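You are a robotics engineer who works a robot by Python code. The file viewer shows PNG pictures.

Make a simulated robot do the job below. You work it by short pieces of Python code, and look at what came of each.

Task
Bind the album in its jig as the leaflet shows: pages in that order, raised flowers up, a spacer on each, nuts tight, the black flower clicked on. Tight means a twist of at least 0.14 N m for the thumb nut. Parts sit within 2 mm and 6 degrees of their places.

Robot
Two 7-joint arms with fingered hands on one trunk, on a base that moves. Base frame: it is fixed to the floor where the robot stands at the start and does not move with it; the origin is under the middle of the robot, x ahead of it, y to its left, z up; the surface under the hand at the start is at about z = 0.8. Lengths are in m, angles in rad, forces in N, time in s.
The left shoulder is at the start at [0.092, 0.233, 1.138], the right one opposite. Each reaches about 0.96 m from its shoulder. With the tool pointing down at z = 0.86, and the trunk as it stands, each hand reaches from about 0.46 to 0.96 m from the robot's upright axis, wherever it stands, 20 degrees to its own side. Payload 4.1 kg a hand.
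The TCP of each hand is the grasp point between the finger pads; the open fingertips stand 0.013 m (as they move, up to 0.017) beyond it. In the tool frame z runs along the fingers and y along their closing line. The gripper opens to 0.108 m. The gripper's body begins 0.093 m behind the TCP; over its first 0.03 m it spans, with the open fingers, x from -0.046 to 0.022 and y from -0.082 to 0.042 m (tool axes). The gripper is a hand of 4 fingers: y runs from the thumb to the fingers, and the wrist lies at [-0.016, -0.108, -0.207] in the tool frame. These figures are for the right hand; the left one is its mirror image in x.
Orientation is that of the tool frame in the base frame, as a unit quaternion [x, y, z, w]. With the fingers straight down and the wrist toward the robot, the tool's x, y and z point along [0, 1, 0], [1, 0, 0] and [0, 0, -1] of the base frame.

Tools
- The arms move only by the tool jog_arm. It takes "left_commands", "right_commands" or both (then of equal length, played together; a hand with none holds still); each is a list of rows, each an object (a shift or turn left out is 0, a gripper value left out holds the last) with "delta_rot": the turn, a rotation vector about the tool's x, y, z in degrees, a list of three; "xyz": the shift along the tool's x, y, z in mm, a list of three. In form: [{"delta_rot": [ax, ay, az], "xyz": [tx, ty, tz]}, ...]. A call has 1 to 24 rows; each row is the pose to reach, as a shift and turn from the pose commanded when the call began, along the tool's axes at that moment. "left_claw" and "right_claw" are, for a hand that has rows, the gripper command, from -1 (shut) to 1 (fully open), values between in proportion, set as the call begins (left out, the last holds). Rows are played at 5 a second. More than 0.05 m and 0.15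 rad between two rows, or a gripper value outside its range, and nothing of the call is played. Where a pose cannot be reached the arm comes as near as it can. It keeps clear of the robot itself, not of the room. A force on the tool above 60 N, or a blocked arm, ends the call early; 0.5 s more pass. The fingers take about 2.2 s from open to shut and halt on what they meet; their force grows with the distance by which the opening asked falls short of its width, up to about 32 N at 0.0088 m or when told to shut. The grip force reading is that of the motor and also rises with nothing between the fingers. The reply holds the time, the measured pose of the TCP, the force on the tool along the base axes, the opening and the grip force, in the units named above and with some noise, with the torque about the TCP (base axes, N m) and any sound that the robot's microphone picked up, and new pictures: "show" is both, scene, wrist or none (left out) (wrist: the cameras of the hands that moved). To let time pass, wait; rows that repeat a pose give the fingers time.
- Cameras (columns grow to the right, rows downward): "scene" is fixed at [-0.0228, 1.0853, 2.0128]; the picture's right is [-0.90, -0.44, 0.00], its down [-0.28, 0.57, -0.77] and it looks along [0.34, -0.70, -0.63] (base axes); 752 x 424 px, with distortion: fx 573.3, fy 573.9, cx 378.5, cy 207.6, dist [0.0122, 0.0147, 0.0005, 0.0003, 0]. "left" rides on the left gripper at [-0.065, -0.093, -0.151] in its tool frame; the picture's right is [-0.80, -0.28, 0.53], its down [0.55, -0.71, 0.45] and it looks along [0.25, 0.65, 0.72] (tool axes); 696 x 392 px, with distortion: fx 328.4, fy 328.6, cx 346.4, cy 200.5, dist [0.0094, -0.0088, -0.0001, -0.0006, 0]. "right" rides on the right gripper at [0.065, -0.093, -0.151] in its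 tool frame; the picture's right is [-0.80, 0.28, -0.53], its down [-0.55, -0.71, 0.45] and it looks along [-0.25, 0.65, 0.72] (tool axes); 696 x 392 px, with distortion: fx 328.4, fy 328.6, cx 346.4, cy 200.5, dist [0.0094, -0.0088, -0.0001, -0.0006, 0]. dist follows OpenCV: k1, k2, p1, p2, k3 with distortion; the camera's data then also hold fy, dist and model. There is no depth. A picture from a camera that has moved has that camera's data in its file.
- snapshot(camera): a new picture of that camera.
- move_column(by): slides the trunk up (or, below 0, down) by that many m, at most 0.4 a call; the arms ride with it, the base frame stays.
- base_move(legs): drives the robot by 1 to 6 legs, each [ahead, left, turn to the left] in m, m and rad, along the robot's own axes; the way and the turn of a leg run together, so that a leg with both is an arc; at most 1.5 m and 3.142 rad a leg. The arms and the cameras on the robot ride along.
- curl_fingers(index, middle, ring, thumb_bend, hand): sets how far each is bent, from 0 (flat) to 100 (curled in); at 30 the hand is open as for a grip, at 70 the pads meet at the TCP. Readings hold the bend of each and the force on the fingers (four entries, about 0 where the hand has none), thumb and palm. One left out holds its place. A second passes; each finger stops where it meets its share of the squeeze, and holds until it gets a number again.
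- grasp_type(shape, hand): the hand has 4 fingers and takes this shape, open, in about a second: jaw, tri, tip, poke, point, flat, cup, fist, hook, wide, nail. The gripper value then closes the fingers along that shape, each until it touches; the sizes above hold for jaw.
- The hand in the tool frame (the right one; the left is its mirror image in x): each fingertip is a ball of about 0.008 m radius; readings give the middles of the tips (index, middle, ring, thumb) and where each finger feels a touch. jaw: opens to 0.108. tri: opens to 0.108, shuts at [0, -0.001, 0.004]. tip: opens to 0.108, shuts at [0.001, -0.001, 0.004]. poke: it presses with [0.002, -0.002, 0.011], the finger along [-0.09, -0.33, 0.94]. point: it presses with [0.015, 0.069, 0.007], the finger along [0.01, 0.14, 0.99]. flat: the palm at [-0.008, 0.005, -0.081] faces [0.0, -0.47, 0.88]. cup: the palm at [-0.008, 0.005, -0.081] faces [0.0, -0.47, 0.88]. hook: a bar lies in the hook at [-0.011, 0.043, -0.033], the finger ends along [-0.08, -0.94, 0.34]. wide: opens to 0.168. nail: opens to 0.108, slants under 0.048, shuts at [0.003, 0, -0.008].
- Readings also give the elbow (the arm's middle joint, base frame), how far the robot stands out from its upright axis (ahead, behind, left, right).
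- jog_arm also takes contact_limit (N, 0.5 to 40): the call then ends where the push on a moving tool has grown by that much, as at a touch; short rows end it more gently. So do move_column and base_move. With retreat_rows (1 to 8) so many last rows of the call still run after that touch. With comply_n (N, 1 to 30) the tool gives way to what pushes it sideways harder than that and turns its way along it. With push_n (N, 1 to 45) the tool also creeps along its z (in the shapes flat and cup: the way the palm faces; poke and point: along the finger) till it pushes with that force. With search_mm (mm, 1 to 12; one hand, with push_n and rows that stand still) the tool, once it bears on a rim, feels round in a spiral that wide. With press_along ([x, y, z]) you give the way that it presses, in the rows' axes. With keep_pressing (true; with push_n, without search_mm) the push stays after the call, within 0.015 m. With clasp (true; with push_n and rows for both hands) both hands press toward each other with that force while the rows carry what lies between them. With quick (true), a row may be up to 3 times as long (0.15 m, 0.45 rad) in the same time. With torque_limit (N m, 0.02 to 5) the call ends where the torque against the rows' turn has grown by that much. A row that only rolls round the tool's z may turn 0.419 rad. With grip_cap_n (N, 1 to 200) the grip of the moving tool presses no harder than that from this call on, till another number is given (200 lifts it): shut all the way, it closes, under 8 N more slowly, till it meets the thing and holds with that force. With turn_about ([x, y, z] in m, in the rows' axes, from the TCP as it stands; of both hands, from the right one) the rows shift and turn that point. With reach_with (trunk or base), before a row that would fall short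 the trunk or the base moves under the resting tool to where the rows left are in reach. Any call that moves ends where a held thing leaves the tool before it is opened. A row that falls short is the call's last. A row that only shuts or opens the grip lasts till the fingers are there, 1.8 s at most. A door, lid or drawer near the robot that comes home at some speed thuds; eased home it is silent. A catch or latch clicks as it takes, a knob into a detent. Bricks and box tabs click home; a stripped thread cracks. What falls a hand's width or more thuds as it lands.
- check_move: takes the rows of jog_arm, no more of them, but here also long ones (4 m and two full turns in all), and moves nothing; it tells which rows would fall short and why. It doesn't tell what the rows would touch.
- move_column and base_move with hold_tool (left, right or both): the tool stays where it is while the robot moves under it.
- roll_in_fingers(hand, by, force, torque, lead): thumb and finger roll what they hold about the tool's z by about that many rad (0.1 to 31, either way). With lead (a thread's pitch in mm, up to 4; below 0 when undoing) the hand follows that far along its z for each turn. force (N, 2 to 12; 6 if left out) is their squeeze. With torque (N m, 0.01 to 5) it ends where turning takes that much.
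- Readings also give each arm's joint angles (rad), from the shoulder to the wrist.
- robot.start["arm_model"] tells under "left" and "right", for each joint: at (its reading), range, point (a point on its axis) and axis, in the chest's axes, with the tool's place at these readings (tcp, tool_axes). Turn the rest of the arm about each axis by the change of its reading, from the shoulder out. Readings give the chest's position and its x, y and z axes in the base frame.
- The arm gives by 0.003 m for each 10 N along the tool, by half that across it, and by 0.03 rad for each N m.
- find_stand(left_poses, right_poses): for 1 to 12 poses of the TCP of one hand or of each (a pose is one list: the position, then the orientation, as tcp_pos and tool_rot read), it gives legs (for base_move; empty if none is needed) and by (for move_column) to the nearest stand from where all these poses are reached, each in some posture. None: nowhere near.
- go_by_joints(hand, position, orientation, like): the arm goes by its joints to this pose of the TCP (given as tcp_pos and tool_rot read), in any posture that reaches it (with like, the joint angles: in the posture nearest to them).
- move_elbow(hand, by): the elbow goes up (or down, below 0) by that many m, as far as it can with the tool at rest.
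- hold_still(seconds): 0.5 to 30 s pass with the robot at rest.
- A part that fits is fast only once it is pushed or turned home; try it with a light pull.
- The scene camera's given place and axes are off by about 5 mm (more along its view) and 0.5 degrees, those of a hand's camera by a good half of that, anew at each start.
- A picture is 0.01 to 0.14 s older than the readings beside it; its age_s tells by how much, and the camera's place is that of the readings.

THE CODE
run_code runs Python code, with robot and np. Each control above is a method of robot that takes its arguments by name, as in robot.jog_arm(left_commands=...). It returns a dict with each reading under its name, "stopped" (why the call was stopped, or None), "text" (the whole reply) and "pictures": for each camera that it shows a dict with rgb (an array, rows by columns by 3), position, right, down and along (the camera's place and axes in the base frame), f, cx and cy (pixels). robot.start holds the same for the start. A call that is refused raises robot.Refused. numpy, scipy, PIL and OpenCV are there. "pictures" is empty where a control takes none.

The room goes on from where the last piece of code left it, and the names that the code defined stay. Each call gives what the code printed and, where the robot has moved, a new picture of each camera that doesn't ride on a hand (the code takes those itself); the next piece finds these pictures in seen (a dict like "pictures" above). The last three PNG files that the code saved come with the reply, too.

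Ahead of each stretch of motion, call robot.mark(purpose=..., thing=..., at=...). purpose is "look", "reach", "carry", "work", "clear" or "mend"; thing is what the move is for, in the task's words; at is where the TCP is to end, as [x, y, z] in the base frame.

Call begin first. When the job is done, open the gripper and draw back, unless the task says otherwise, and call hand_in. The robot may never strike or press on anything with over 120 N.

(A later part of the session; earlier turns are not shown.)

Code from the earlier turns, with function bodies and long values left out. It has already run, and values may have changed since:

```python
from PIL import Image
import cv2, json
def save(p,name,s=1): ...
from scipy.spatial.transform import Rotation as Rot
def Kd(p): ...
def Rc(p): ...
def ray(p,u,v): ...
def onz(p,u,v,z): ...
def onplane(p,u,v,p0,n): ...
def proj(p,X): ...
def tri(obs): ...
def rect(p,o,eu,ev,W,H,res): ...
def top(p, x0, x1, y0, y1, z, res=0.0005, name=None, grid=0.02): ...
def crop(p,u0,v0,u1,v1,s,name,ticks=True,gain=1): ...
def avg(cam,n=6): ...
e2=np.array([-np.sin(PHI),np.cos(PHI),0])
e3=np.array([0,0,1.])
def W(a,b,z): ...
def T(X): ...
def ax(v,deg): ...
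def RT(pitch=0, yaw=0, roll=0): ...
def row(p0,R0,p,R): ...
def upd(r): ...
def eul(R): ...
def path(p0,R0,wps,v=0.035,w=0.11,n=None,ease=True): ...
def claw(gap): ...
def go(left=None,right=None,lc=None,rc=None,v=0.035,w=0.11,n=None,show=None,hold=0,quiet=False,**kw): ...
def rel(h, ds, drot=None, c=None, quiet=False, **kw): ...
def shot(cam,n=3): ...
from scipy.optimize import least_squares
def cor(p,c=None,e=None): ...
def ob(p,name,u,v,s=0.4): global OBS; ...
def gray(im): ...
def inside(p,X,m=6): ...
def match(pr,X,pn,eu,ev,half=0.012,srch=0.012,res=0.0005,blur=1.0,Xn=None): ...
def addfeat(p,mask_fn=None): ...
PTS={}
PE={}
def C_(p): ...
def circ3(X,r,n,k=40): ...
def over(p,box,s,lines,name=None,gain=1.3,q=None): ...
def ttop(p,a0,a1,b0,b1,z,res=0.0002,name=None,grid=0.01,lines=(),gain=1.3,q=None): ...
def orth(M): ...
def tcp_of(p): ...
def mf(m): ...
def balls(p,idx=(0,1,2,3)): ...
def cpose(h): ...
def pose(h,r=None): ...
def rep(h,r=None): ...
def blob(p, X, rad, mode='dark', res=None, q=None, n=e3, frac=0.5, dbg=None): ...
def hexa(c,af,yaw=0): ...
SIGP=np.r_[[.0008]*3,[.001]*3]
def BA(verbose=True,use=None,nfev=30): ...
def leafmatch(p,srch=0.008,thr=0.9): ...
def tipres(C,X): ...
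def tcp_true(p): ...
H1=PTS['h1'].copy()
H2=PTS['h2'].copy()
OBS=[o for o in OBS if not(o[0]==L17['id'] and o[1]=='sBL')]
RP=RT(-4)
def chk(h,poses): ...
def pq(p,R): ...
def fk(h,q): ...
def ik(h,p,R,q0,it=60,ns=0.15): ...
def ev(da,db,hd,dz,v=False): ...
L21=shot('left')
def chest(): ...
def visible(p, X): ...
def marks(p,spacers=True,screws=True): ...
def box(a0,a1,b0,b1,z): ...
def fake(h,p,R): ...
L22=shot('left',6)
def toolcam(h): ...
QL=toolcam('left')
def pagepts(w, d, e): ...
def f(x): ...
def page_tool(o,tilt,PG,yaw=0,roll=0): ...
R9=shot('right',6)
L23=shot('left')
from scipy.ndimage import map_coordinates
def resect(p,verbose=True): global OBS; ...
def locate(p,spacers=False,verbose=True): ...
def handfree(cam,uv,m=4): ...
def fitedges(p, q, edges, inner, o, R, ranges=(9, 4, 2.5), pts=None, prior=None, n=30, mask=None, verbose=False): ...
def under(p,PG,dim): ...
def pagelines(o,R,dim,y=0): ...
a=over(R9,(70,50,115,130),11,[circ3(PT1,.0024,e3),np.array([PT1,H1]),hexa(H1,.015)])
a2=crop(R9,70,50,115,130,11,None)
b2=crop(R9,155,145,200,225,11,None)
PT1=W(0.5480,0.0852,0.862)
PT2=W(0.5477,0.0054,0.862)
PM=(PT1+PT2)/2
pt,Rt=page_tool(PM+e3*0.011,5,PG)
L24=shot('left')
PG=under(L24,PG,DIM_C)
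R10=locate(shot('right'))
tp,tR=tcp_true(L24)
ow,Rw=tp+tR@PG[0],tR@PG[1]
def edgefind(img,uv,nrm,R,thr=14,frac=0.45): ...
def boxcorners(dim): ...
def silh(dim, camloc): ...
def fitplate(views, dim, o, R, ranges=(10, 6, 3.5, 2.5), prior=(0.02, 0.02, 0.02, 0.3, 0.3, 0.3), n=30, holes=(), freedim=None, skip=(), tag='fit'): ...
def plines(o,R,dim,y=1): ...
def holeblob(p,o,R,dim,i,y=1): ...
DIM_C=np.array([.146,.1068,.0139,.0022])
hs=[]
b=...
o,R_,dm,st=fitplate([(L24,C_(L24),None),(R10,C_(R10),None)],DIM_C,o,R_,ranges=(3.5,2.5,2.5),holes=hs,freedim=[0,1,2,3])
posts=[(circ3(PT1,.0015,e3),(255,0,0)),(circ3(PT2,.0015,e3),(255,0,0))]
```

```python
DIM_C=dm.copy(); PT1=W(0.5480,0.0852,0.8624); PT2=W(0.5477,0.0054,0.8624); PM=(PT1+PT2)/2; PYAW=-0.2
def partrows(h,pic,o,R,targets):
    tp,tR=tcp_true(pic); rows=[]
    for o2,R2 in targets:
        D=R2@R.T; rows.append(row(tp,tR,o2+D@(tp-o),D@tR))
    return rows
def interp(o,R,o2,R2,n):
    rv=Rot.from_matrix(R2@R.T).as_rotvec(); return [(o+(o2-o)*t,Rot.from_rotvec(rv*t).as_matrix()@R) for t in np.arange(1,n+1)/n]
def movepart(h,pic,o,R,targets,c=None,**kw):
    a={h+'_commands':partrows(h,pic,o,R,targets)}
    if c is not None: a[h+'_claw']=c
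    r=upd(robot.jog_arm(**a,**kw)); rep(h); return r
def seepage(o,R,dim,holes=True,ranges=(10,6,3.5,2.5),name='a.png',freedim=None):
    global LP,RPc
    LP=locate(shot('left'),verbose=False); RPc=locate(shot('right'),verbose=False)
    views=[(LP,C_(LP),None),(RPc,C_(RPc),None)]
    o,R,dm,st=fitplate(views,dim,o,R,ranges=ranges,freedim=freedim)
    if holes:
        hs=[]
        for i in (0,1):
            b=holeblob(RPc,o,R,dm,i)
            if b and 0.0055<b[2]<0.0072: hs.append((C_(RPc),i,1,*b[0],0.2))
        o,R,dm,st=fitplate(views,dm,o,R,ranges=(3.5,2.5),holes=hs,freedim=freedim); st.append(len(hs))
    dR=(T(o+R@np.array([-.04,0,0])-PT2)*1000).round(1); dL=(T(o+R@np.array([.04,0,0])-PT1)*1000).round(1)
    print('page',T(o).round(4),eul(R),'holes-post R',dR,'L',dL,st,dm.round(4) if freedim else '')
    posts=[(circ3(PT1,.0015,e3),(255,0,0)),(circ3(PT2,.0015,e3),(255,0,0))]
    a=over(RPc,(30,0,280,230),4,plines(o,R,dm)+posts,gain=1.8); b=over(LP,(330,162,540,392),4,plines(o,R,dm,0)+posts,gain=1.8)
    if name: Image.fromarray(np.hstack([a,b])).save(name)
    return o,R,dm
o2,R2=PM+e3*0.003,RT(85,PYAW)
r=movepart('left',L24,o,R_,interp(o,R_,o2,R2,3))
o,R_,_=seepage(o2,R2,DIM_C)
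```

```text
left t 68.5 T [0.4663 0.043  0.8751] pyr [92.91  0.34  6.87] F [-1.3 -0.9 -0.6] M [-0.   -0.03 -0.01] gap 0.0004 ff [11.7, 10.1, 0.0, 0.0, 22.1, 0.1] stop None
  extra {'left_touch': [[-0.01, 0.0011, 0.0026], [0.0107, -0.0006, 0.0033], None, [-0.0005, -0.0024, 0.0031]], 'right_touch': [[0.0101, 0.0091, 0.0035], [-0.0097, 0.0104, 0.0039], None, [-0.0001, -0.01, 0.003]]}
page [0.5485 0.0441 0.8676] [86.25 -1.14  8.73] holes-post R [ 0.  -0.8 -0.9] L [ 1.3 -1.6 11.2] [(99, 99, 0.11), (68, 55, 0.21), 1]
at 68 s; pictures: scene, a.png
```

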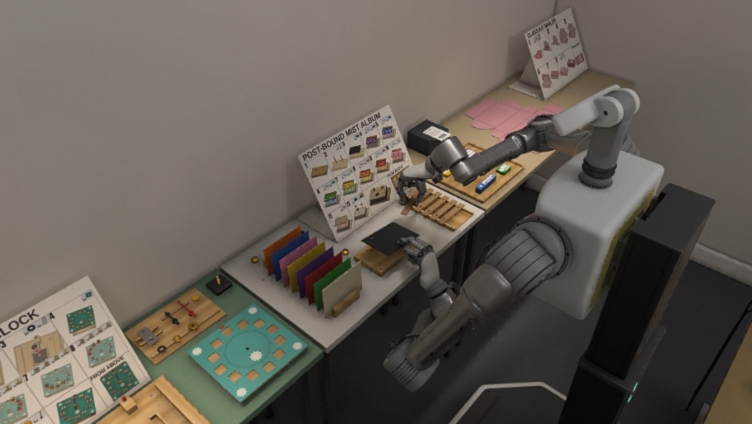

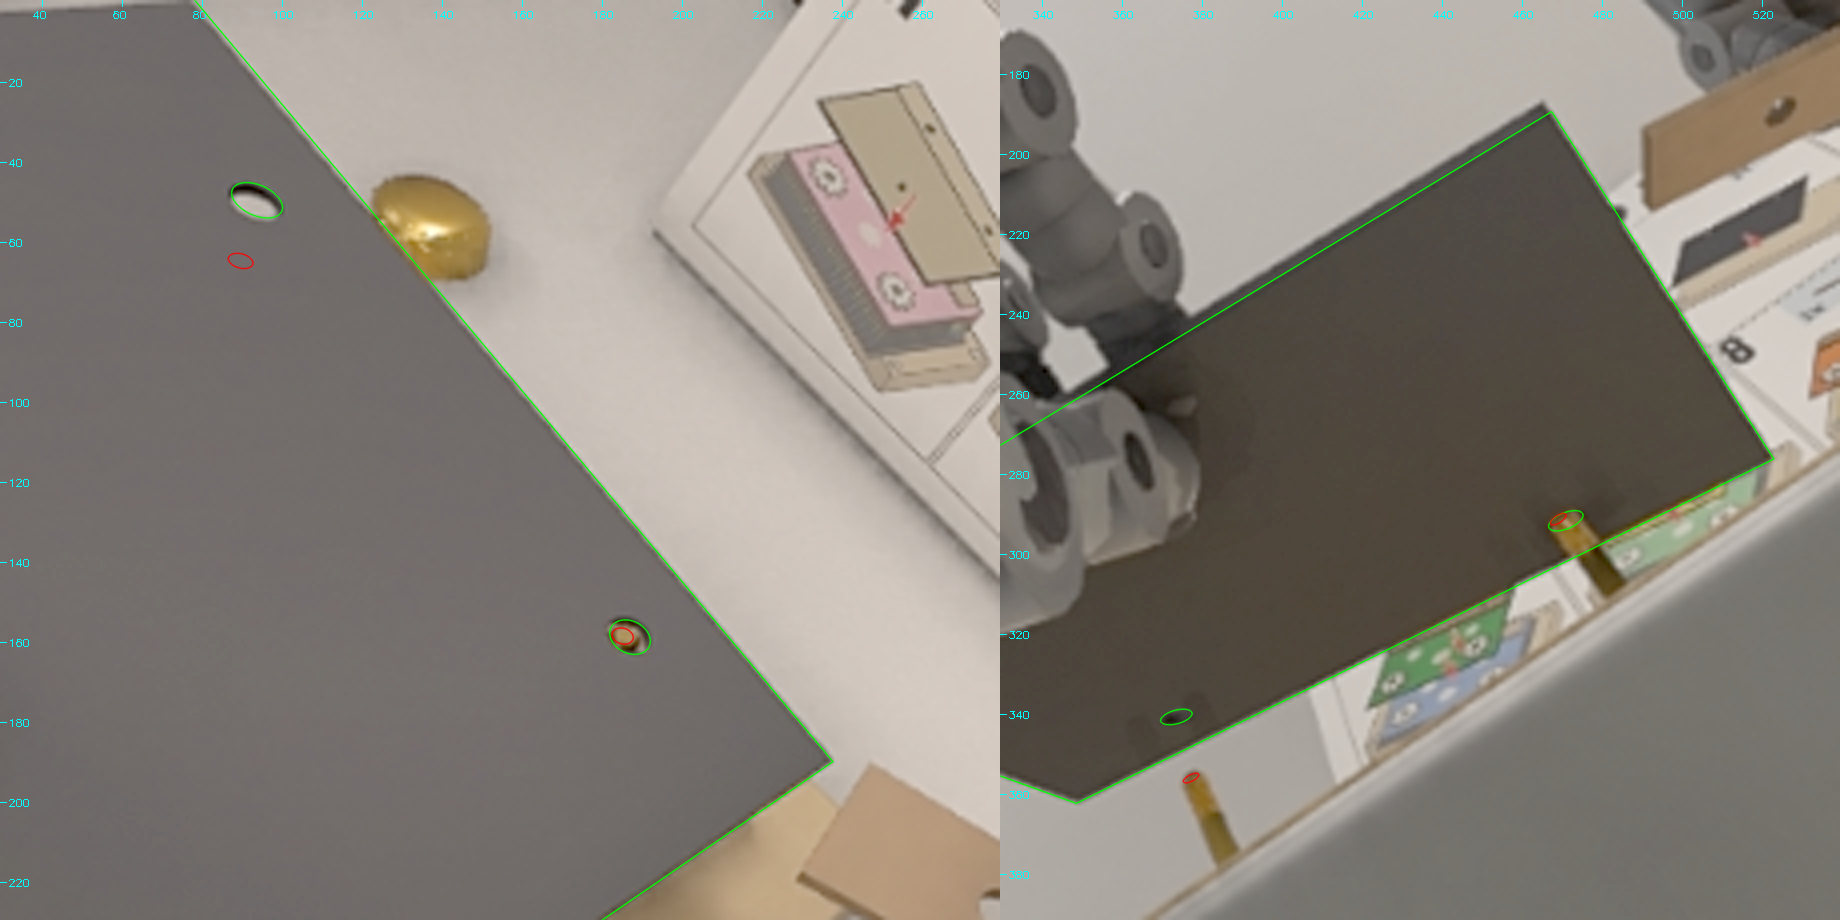

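```python
o2,R2=PM+e3*(-0.0005),RT(86,PYAW)
r=movepart('left',LP,o,R_,interp(o,R_,o2,R2,4))
o,R_,_=seepage(o2,R2,DIM_C); print(r['left_fingertips'])
```

```text
left t 69.8 T [0.466  0.045  0.8703] pyr [92.55  1.55 -1.3 ] F [ 0.5 -0.6 -0.5] M [0.03 0.01 0.03] gap 0.0004 ff [14.4, 12.6, 0.0, 0.1, 27.4, 0.0] stop None
  extra {'left_touch': [[-0.0105, 0.0011, 0.0027], [0.0089, 0.0005, 0.0029], None, [-0.0013, -0.0023, 0.0029]], 'right_touch': [[0.0103, 0.0097, 0.0041], [-0.0094, 0.0103, 0.0043], None, [0.0002, -0.0102, 0.0029]]}
page [0.5475 0.0443 0.8601] [83.96 -0.48 -3.34] holes-post R [-0.6 -1.1  0. ] L [-0.2 -1.  -4.6] [(101, 78, 0.18), (77, 50, 0.2), 1] 
[[-0.0102, 0.0043, 0.0023], [0.0084, 0.0052, 0.0034], [0.0273, -0.0043, -0.0715], [-0.0012, -0.0066, 0.0016]]
at 70 s; pictures: scene, a.png
```

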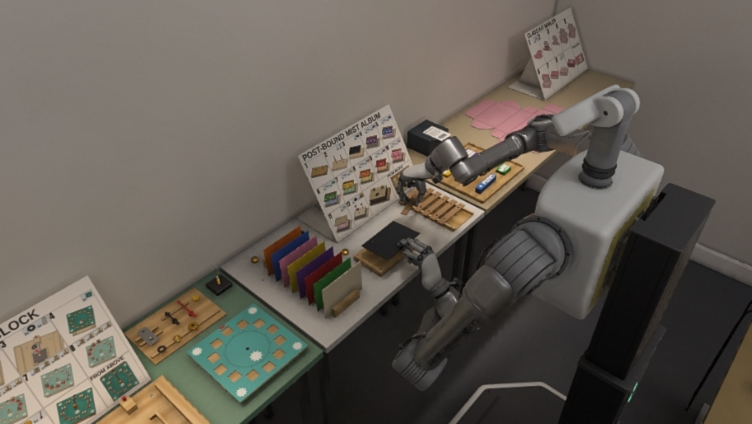

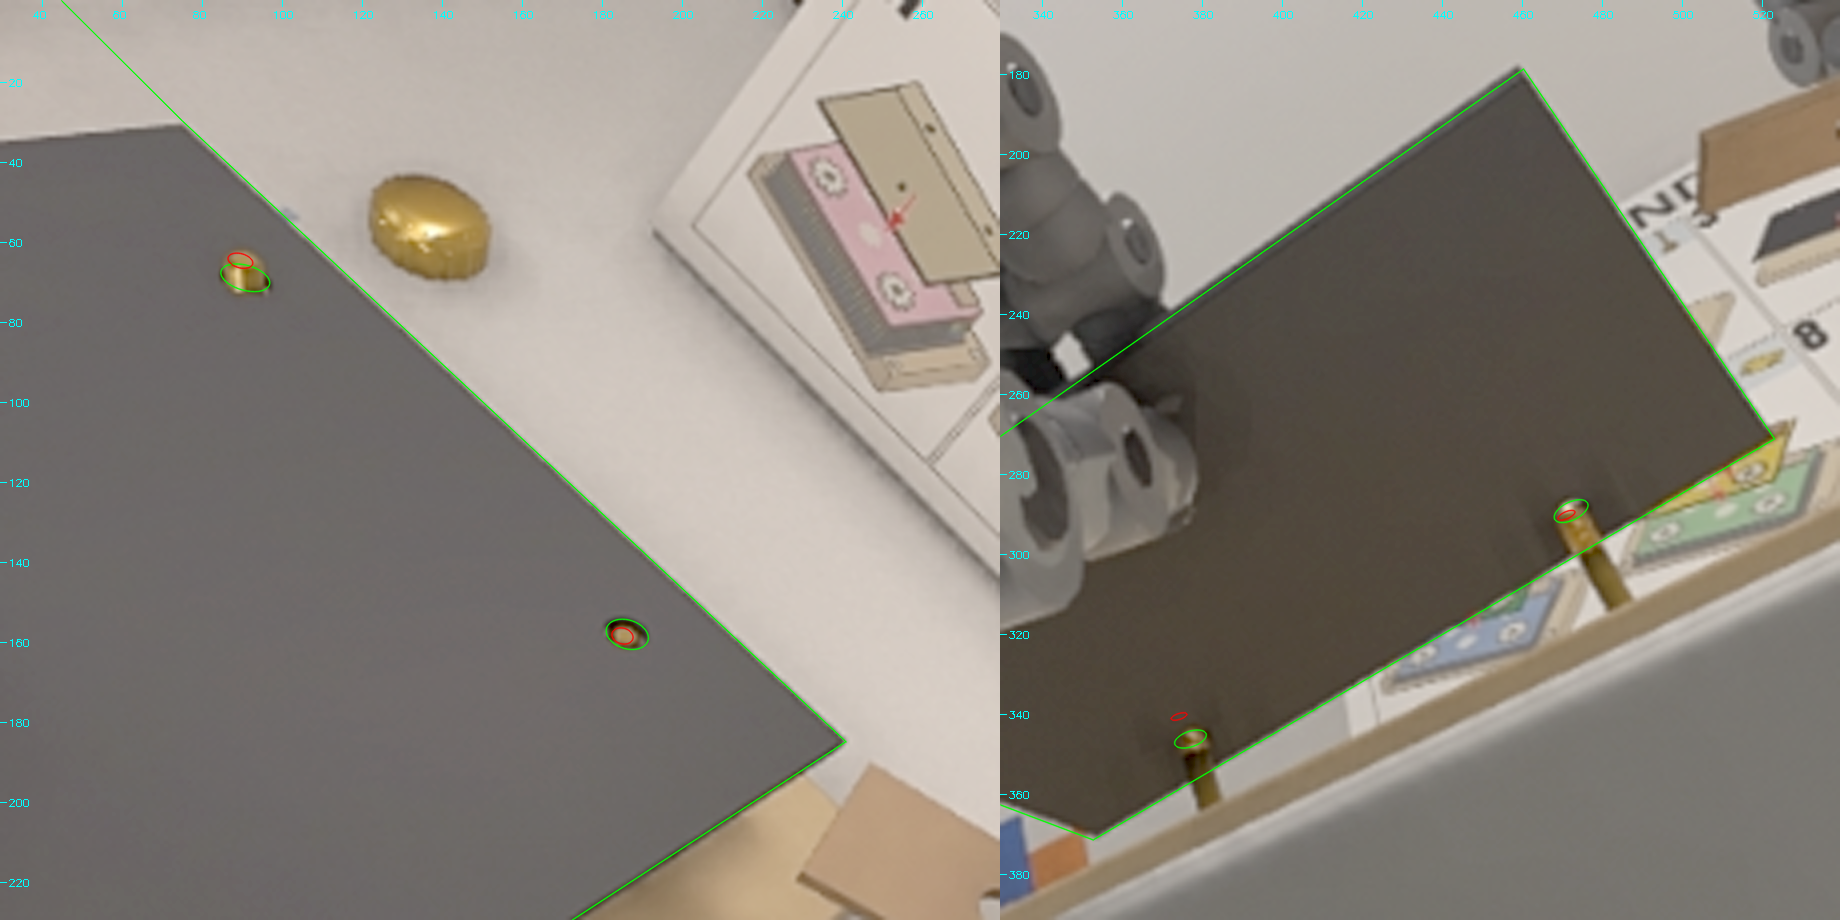

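```python
o1,R1=PM+e3*(-0.003)+e2*0.0002,RT(83.5,PYAW,-2)
o2,R2=PM+e3*(-0.013)+e2*0.0002,RT(79.5,PYAW,-1.5)
r=movepart('left',LP,o,R_,[(o1,R1)]+interp(o1,R1,o2,R2,3),contact_limit=6)
o,R_,_=seepage(o2,R2,DIM_C,holes=False); print(r['left_fingertips'])
save(RPc,'b.png',2)
```

```text
left t 71.2 T [0.4672 0.0446 0.8645] pyr [88.07  1.63  0.26] F [-0.6 -0.4  0.9] M [0.02 0.01 0.01] gap 0.0004 ff [12.7, 10.8, 0.0, 0.0, 24.0, 0.1] stop None
  extra {'left_touch': [[-0.0097, 0.0007, 0.0031], [0.0084, 0.0005, 0.0023], None, [-0.001, -0.0027, 0.0027]], 'right_touch': [[0.0085, 0.0086, 0.0048], [-0.0083, 0.01, 0.0028], None, [-0.0001, -0.0102, 0.0023]]}
page [0.5483 0.0445 0.8501] [ 8.071e+01 -1.500e-01 -1.000e-02] holes-post R [  0.5  -0.9 -12.3] L [  0.4  -0.7 -12.3] [(102, 101, 0.14), (78, 66, 0.14)] 
[[-0.0104, 0.0046, 0.0031], [0.0081, 0.005, 0.004], [0.0273, -0.0043, -0.0715], [-0.0012, -0.0066, 0.0016]]
at 71 s; pictures: scene, a.png, b.png
```

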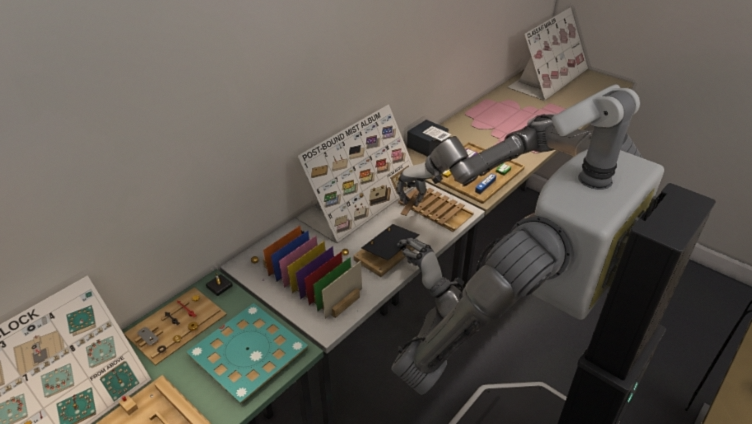

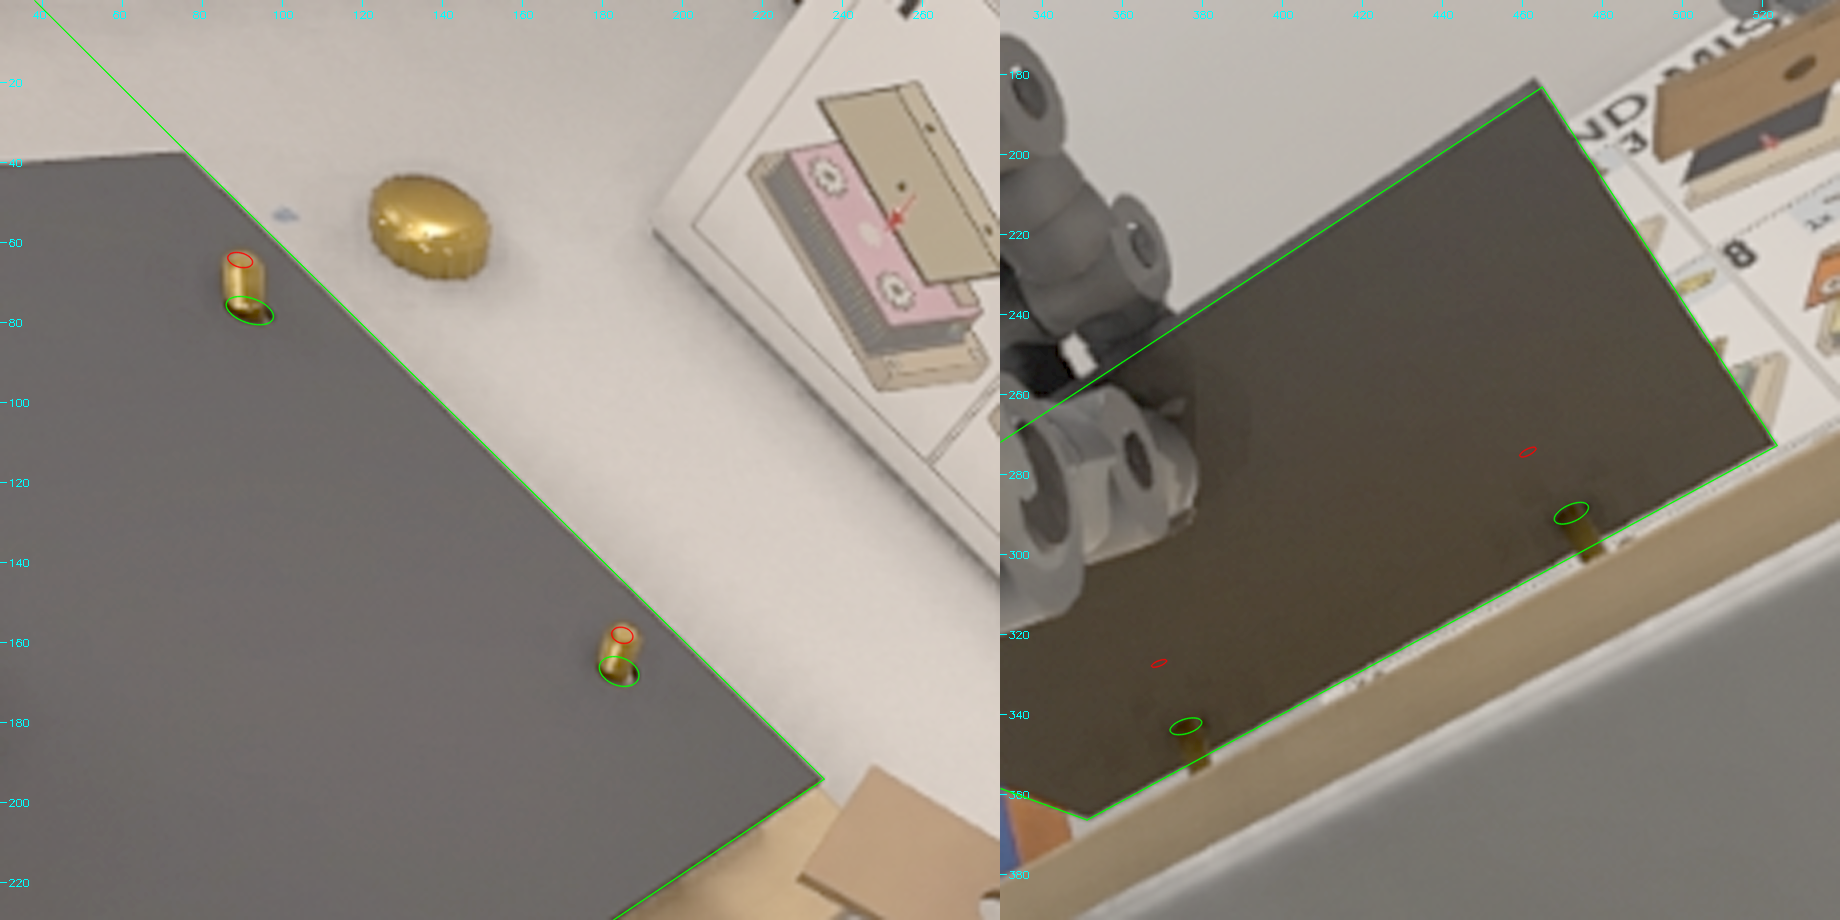

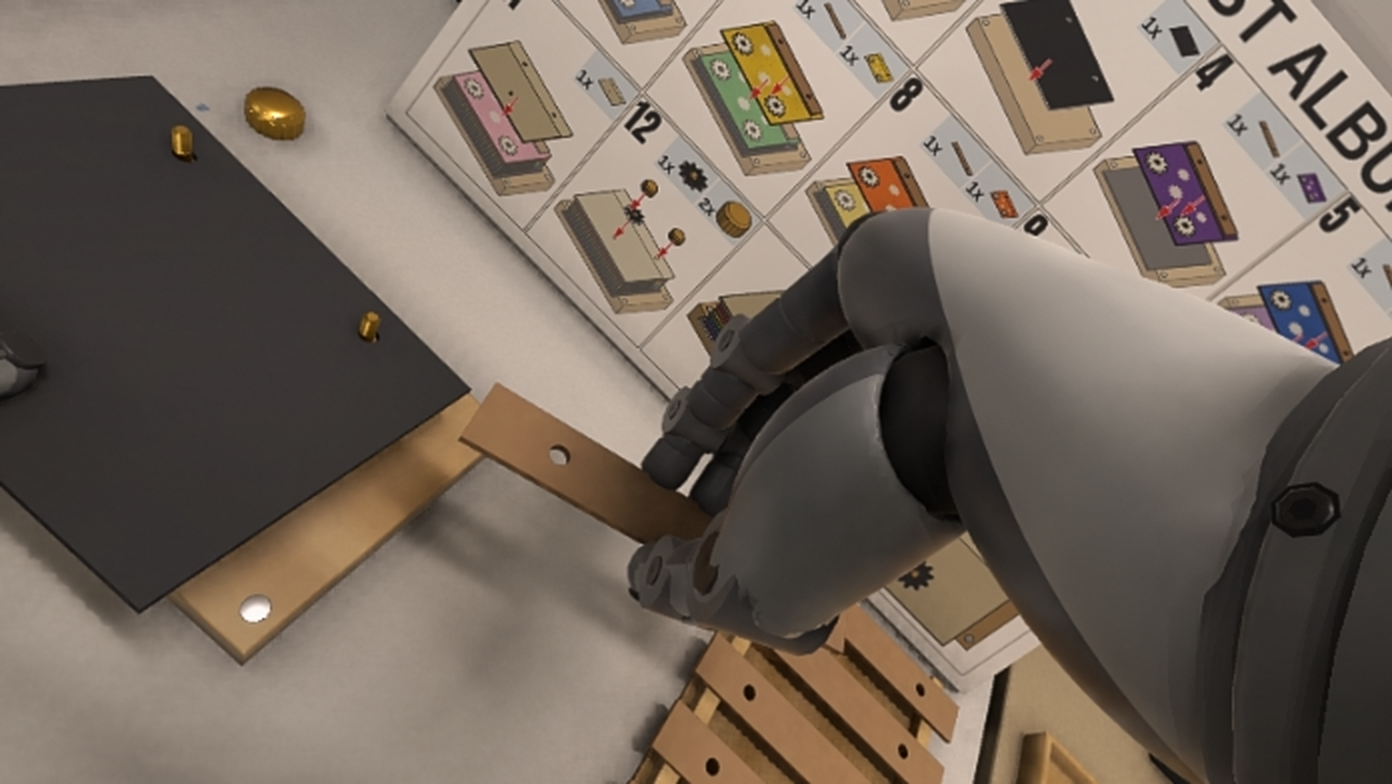

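```python
robot.mark(purpose='clear',thing='black back cover',at=list(W(0.42,0.06,0.88)))
r=rel('left',[(0,0,0),(0,0,0),(0,0,0),(-0.006,0,-0.002),(-0.016,0,-0.002),(-0.028,0,0.0),(-0.04,0.004,0.008)],c=claw(0.011))
R11=shot('right'); save(R11,'a.png',2)
```

```text
left t 73.9 T [0.4268 0.0465 0.8736] pyr [87.91  1.5   0.28] F [ 0.1 -0.6  0.8] M [-0.01  0.02  0.03] gap 0.0104 ff [0.0, 0.1, 0.0, 0.0, 0.0, 0.1] stop None
  extra {'right_touch': [[0.0088, 0.0094, 0.0042], [-0.0096, 0.0102, 0.003], None, [0.0003, -0.0101, 0.0032]]}
at 74 s; pictures: scene, a.png
```

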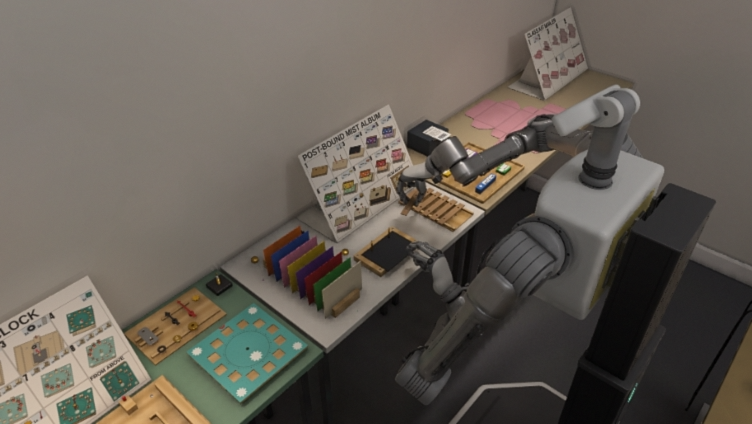

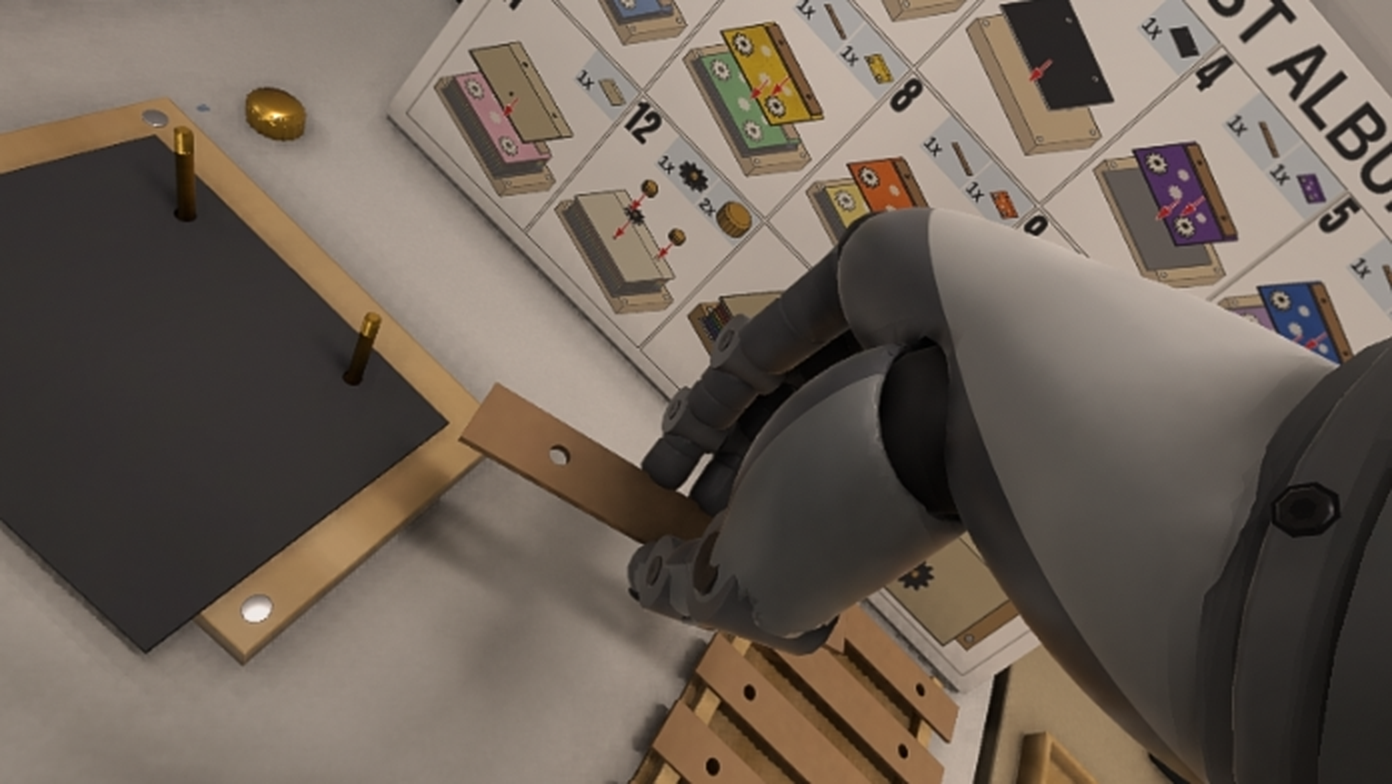

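```python
RACK=dict(orange=.7175,blue=.6835,pink=.6495,yellow=.6155,purple=.5810,red=.5475,green=.5135,beige=.4775)
def wps_torack(col):
    a=RACK[col]+0.0015
    return [(W(0.455,0.085,0.945),RT(72)),(W(0.53,0.165,0.995),RT(42)),(W(max(a-0.012,0.515),0.265,0.985),RT(8)),(W(a,0.283,0.936),RP)]
def showrack(p,col,ztop=0.9115):
    tp,tR=tcp_of(p); a=RACK[col]
    return ttop(p,a-0.05,a+0.05,0.19,0.37,ztop,0.00018,'a.png',lines=[np.array([W(a,0.213,ztop),W(a,0.353,ztop)])],q=cor(p))
robot.mark(purpose='reach',thing='purple page',at=list(W(RACK['purple']+0.0015,0.283,0.9035)))
w=wps_torack('purple'); print(chk('left',w)[:60])
r=go(left=w,v=0.04,w=0.125)
p=shot('left'); showrack(p,'purple')
```

```text
every row is in reach
left fingertips at the last pose, as n
left t 77.1 T [0.5831 0.2856 0.9366] pyr [-4.14 -0.34 -0.17] F [-0.1  0.8  0.8] M [ 0.02 -0.    0.  ] gap 0.0103 ff [0.0, 0.1, 0.0, 0.0, 0.0, 0.0] stop None
  extra {'right_touch': [[0.0084, 0.0093, 0.0043], [-0.0107, 0.0101, 0.0033], None, [-0.0003, -0.0102, 0.0028]]}
at 77 s; pictures: scene, a.png
```

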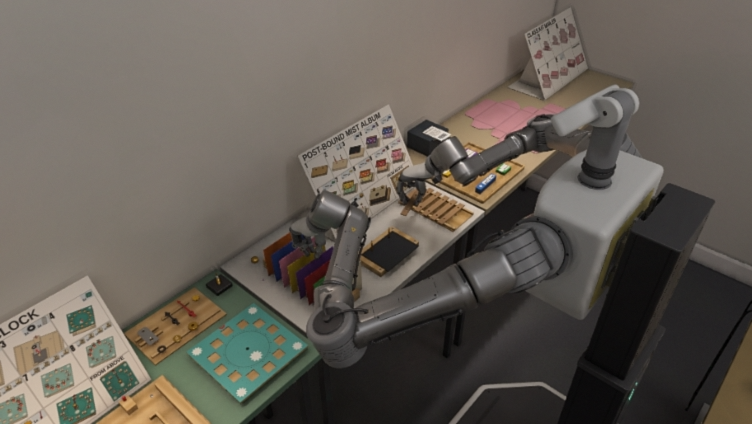

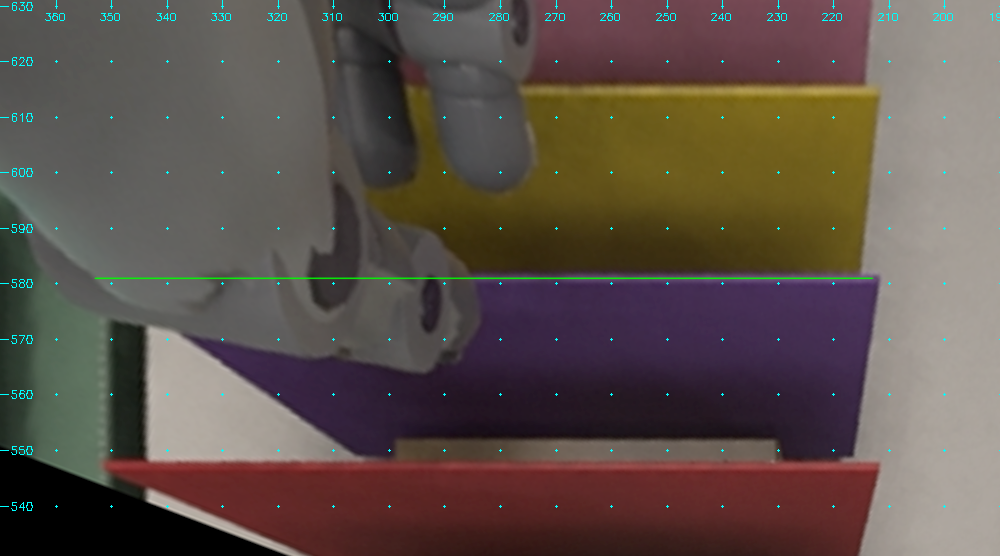

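```python
def pickpage(col,ztop=0.9115,cap=15):
    a=RACK[col]+0.0015
    r=go(left=[(W(a,0.2828,ztop+0.008),RP),(W(a,0.2828,ztop-0.008),RP)],v=0.014)
    r=rel('left',[(0,0,0)]*3,c=-1,grip_cap_n=cap); f=r['left_finger forces']
    return f[4]>5 and f[0]>2 and f[1]>2
def carrypage(col,PG,clear=0.016,tilt=5):
    a=RACK[col]+0.0015; pt,Rt=page_tool(PM+e3*clear,tilt,PG,PYAW)
    robot.mark(purpose='carry',thing=col+' page',at=list(pt))
    w=[(W(a,0.283,0.965),RP),(W(a-0.002,0.279,1.018),RP),(W(0.5*a+0.27,0.20,1.04),RT(24)),(W(0.52,0.115,0.995),RT(58)),(W(0.477,0.058,0.925),RT(85)),(pt,Rt)]
    return go(left=w,v=0.04,w=0.125)
def inhand(p,dim,PG,freedim=None):
    o,R,dm,st=fitplate([(p,QL,None)],dim,*PG,ranges=(16,10,6,3.5,2.5),prior=(.01,.003,.01,.3,.1,.15),freedim=freedim)
    print('inhand',(o*1000).round(1),np.degrees(Rot.from_matrix(R).as_rotvec()).round(2),st,dm.round(4)); return (o,R),dm
PG0=(np.array([0,-0.009,0.080]),Rot.from_rotvec(np.radians([5,-0.5,-1.5])).as_matrix())
DIM_P=np.array([.140,.102,.011,.0012])
if pickpage('purple'):
    r=carrypage('purple',PG0)
    p=shot('left'); PG,_=inhand(p,DIM_P,PG0); over(p,(230,160,540,392),4,plines(*PG,DIM_P,0),'b.png',q=QL,gain=1.6)
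    save(shot('right'),'a.png',2)
```

```text
left t 78.4 T [0.5804 0.2823 0.9043] pyr [-3.48  0.14  0.23] F [-3.1  0.4  2.8] M [ 0.05 -0.17  0.03] gap 0.0102 ff [0.0, 4.3, 0.1, 0.0, 0.0, 0.0] stop None
  extra {'left_touch': [None, [0.0082, 0.0386, -0.0092], None, None], 'right_touch': [[0.008, 0.0087, 0.0041], [-0.0098, 0.0099, 0.0038], None, [0.0004, -0.0096, 0.003]]}
left t 79.7 T [0.582  0.2834 0.9032] pyr [-3.72  0.21  0.2 ] F [-0.6  0.4  1. ] M [ 0.06 -0.02  0.03] gap 0.0002 ff [7.2, 6.9, 0.1, 0.1, 13.9, 0.1] stop None
  extra {'left_touch': [[-0.0095, -0.0002, 0.0047], [0.0095, -0.0003, 0.0037], None, [-0.0004, -0.0009, 0.003]], 'right_touch': [[0.0088, 0.0091, 0.0043], [-0.0102, 0.0098, 0.0042], None, [0.0004, -0.0104, 0.0026]]}
left t 83.8 T [0.467  0.0445 0.8863] pyr [9.019e+01 7.000e-02 1.440e+00] F [ 0.5 -0.5 -0.7] M [ 0.02  0.01 -0.01] gap 0.0002 ff [7.6, 6.4, 0.1, 0.0, 14.1, 0.0] stop None
  extra {'left_touch': [[-0.0103, 0.0001, 0.0043], [0.009, 0.0002, 0.0036], None, [-0.002, -0.0016, 0.004]], 'right_touch': [[0.0089, 0.009, 0.0043], [-0.0099, 0.0096, 0.0039], None, [0.0001, -0.0102, 0.0029]]}
inhand [-3.7 -9.8 82. ] [ 5.24 -3.26  0.18] [(97, 96, 0.06)] [0.14   0.102  0.011  0.0012]
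at 84 s; pictures: scene, b.png, a.png
```

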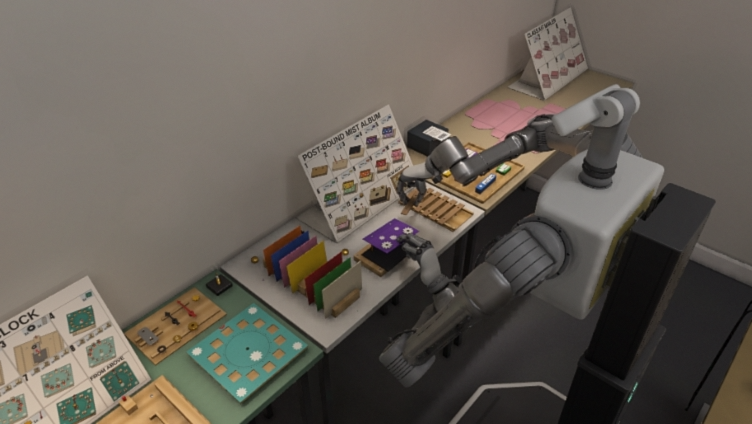

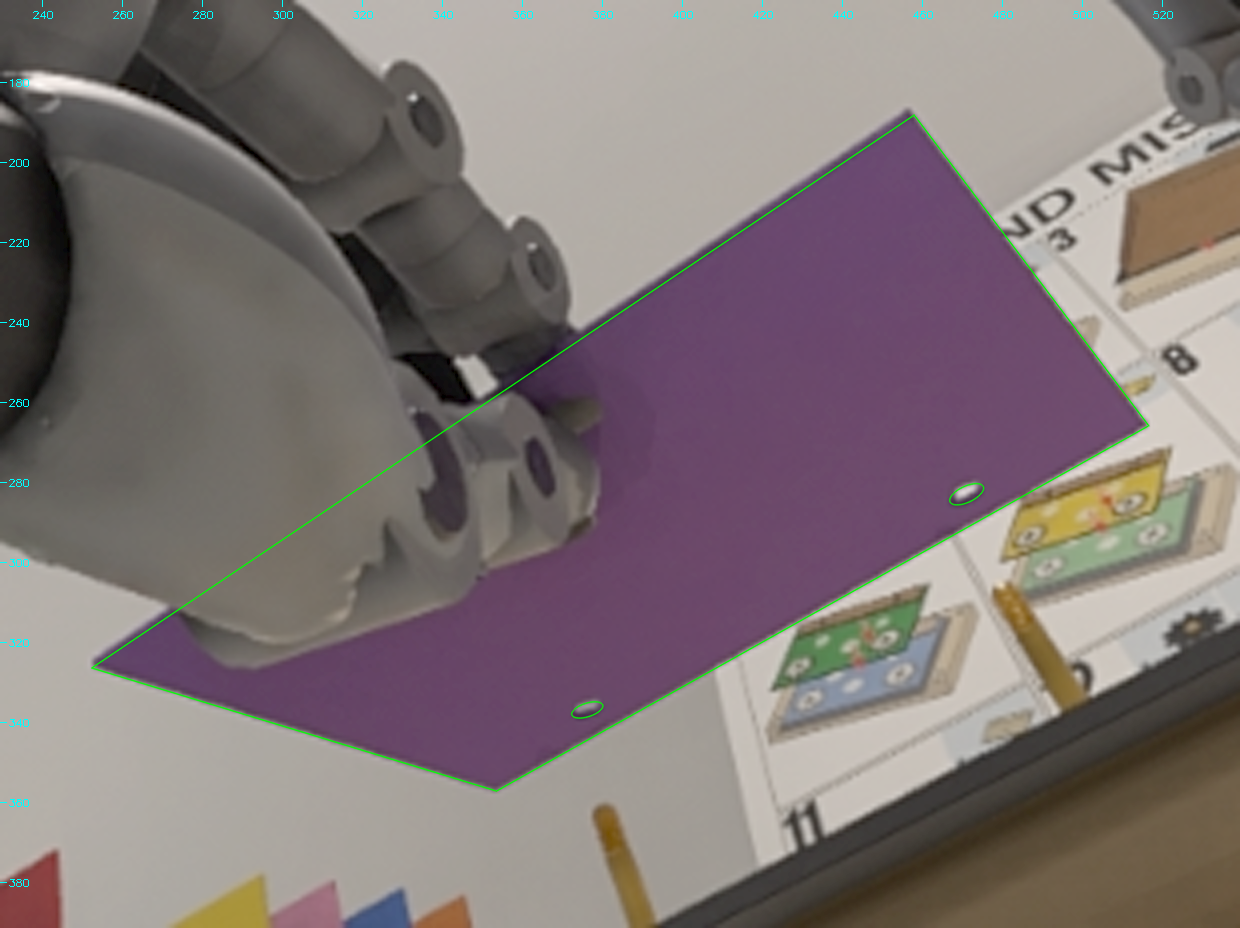

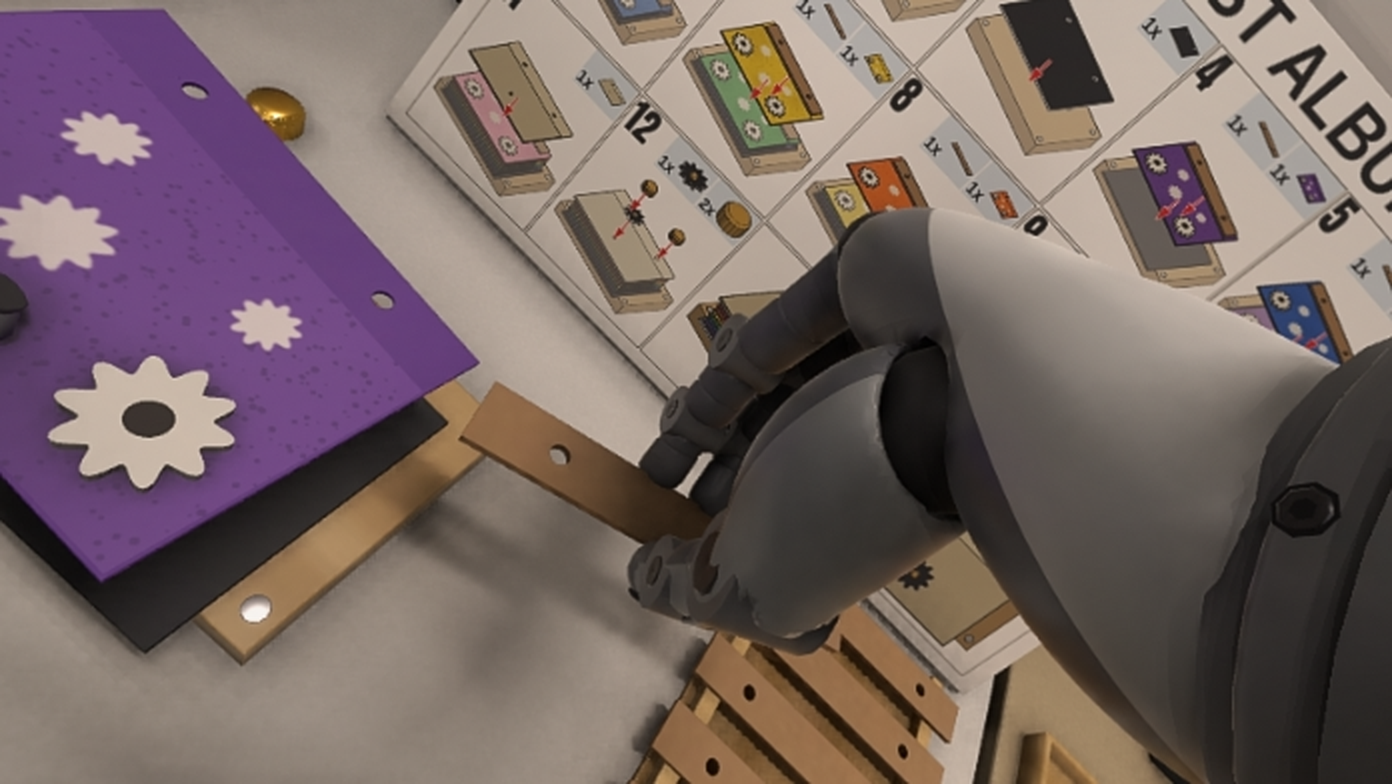

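```python
def pageworld(PG):
    tp,tR=pose('left'); return tp+tR@PG[0],tR@PG[1]
o,R_,dm=seepage(*pageworld(PG),DIM_P,freedim=[0,1,2,3],name=None); DIM_P=dm.copy()
o2,R2=PM+e3*0.002,RT(85,PYAW)
r=movepart('left',LP,o,R_,interp(o,R_,o2,R2,3))
o,R_,_=seepage(o2,R2,DIM_P)
```

```text
page [0.5465 0.0413 0.878 ] [85.49 -3.33  1.41] holes-post R [-3.5 -4.  14.6] L [ 0.8 -4.  16.6] [(99, 91, 0.12), (76, 70, 0.12), 2] [0.1389 0.1003 0.0109 0.0032]
left t 84.9 T [0.4683 0.0444 0.8739] pyr [89.32  3.26  0.11] F [ 0.5  0.9 -0.1] M [-0.01  0.02  0.01] gap 0.0002 ff [7.8, 6.0, 0.0, 0.0, 13.9, 0.1] stop None
  extra {'left_touch': [[-0.0096, -0.0003, 0.0042], [0.0079, -0.0006, 0.0027], None, [-0.002, -0.0012, 0.0041]], 'right_touch': [[0.0087, 0.0098, 0.004], [-0.0106, 0.0092, 0.0044], None, [-0.0001, -0.01, 0.0025]]}
page [0.5482 0.044  0.8634] [84.41 -0.36  0.39] holes-post R [ 0.2 -1.4  0.8] L [ 0.4 -1.2  1.3] [(92, 84, 0.16), (79, 72, 0.14), 2]
at 85 s; pictures: scene, a.png
```

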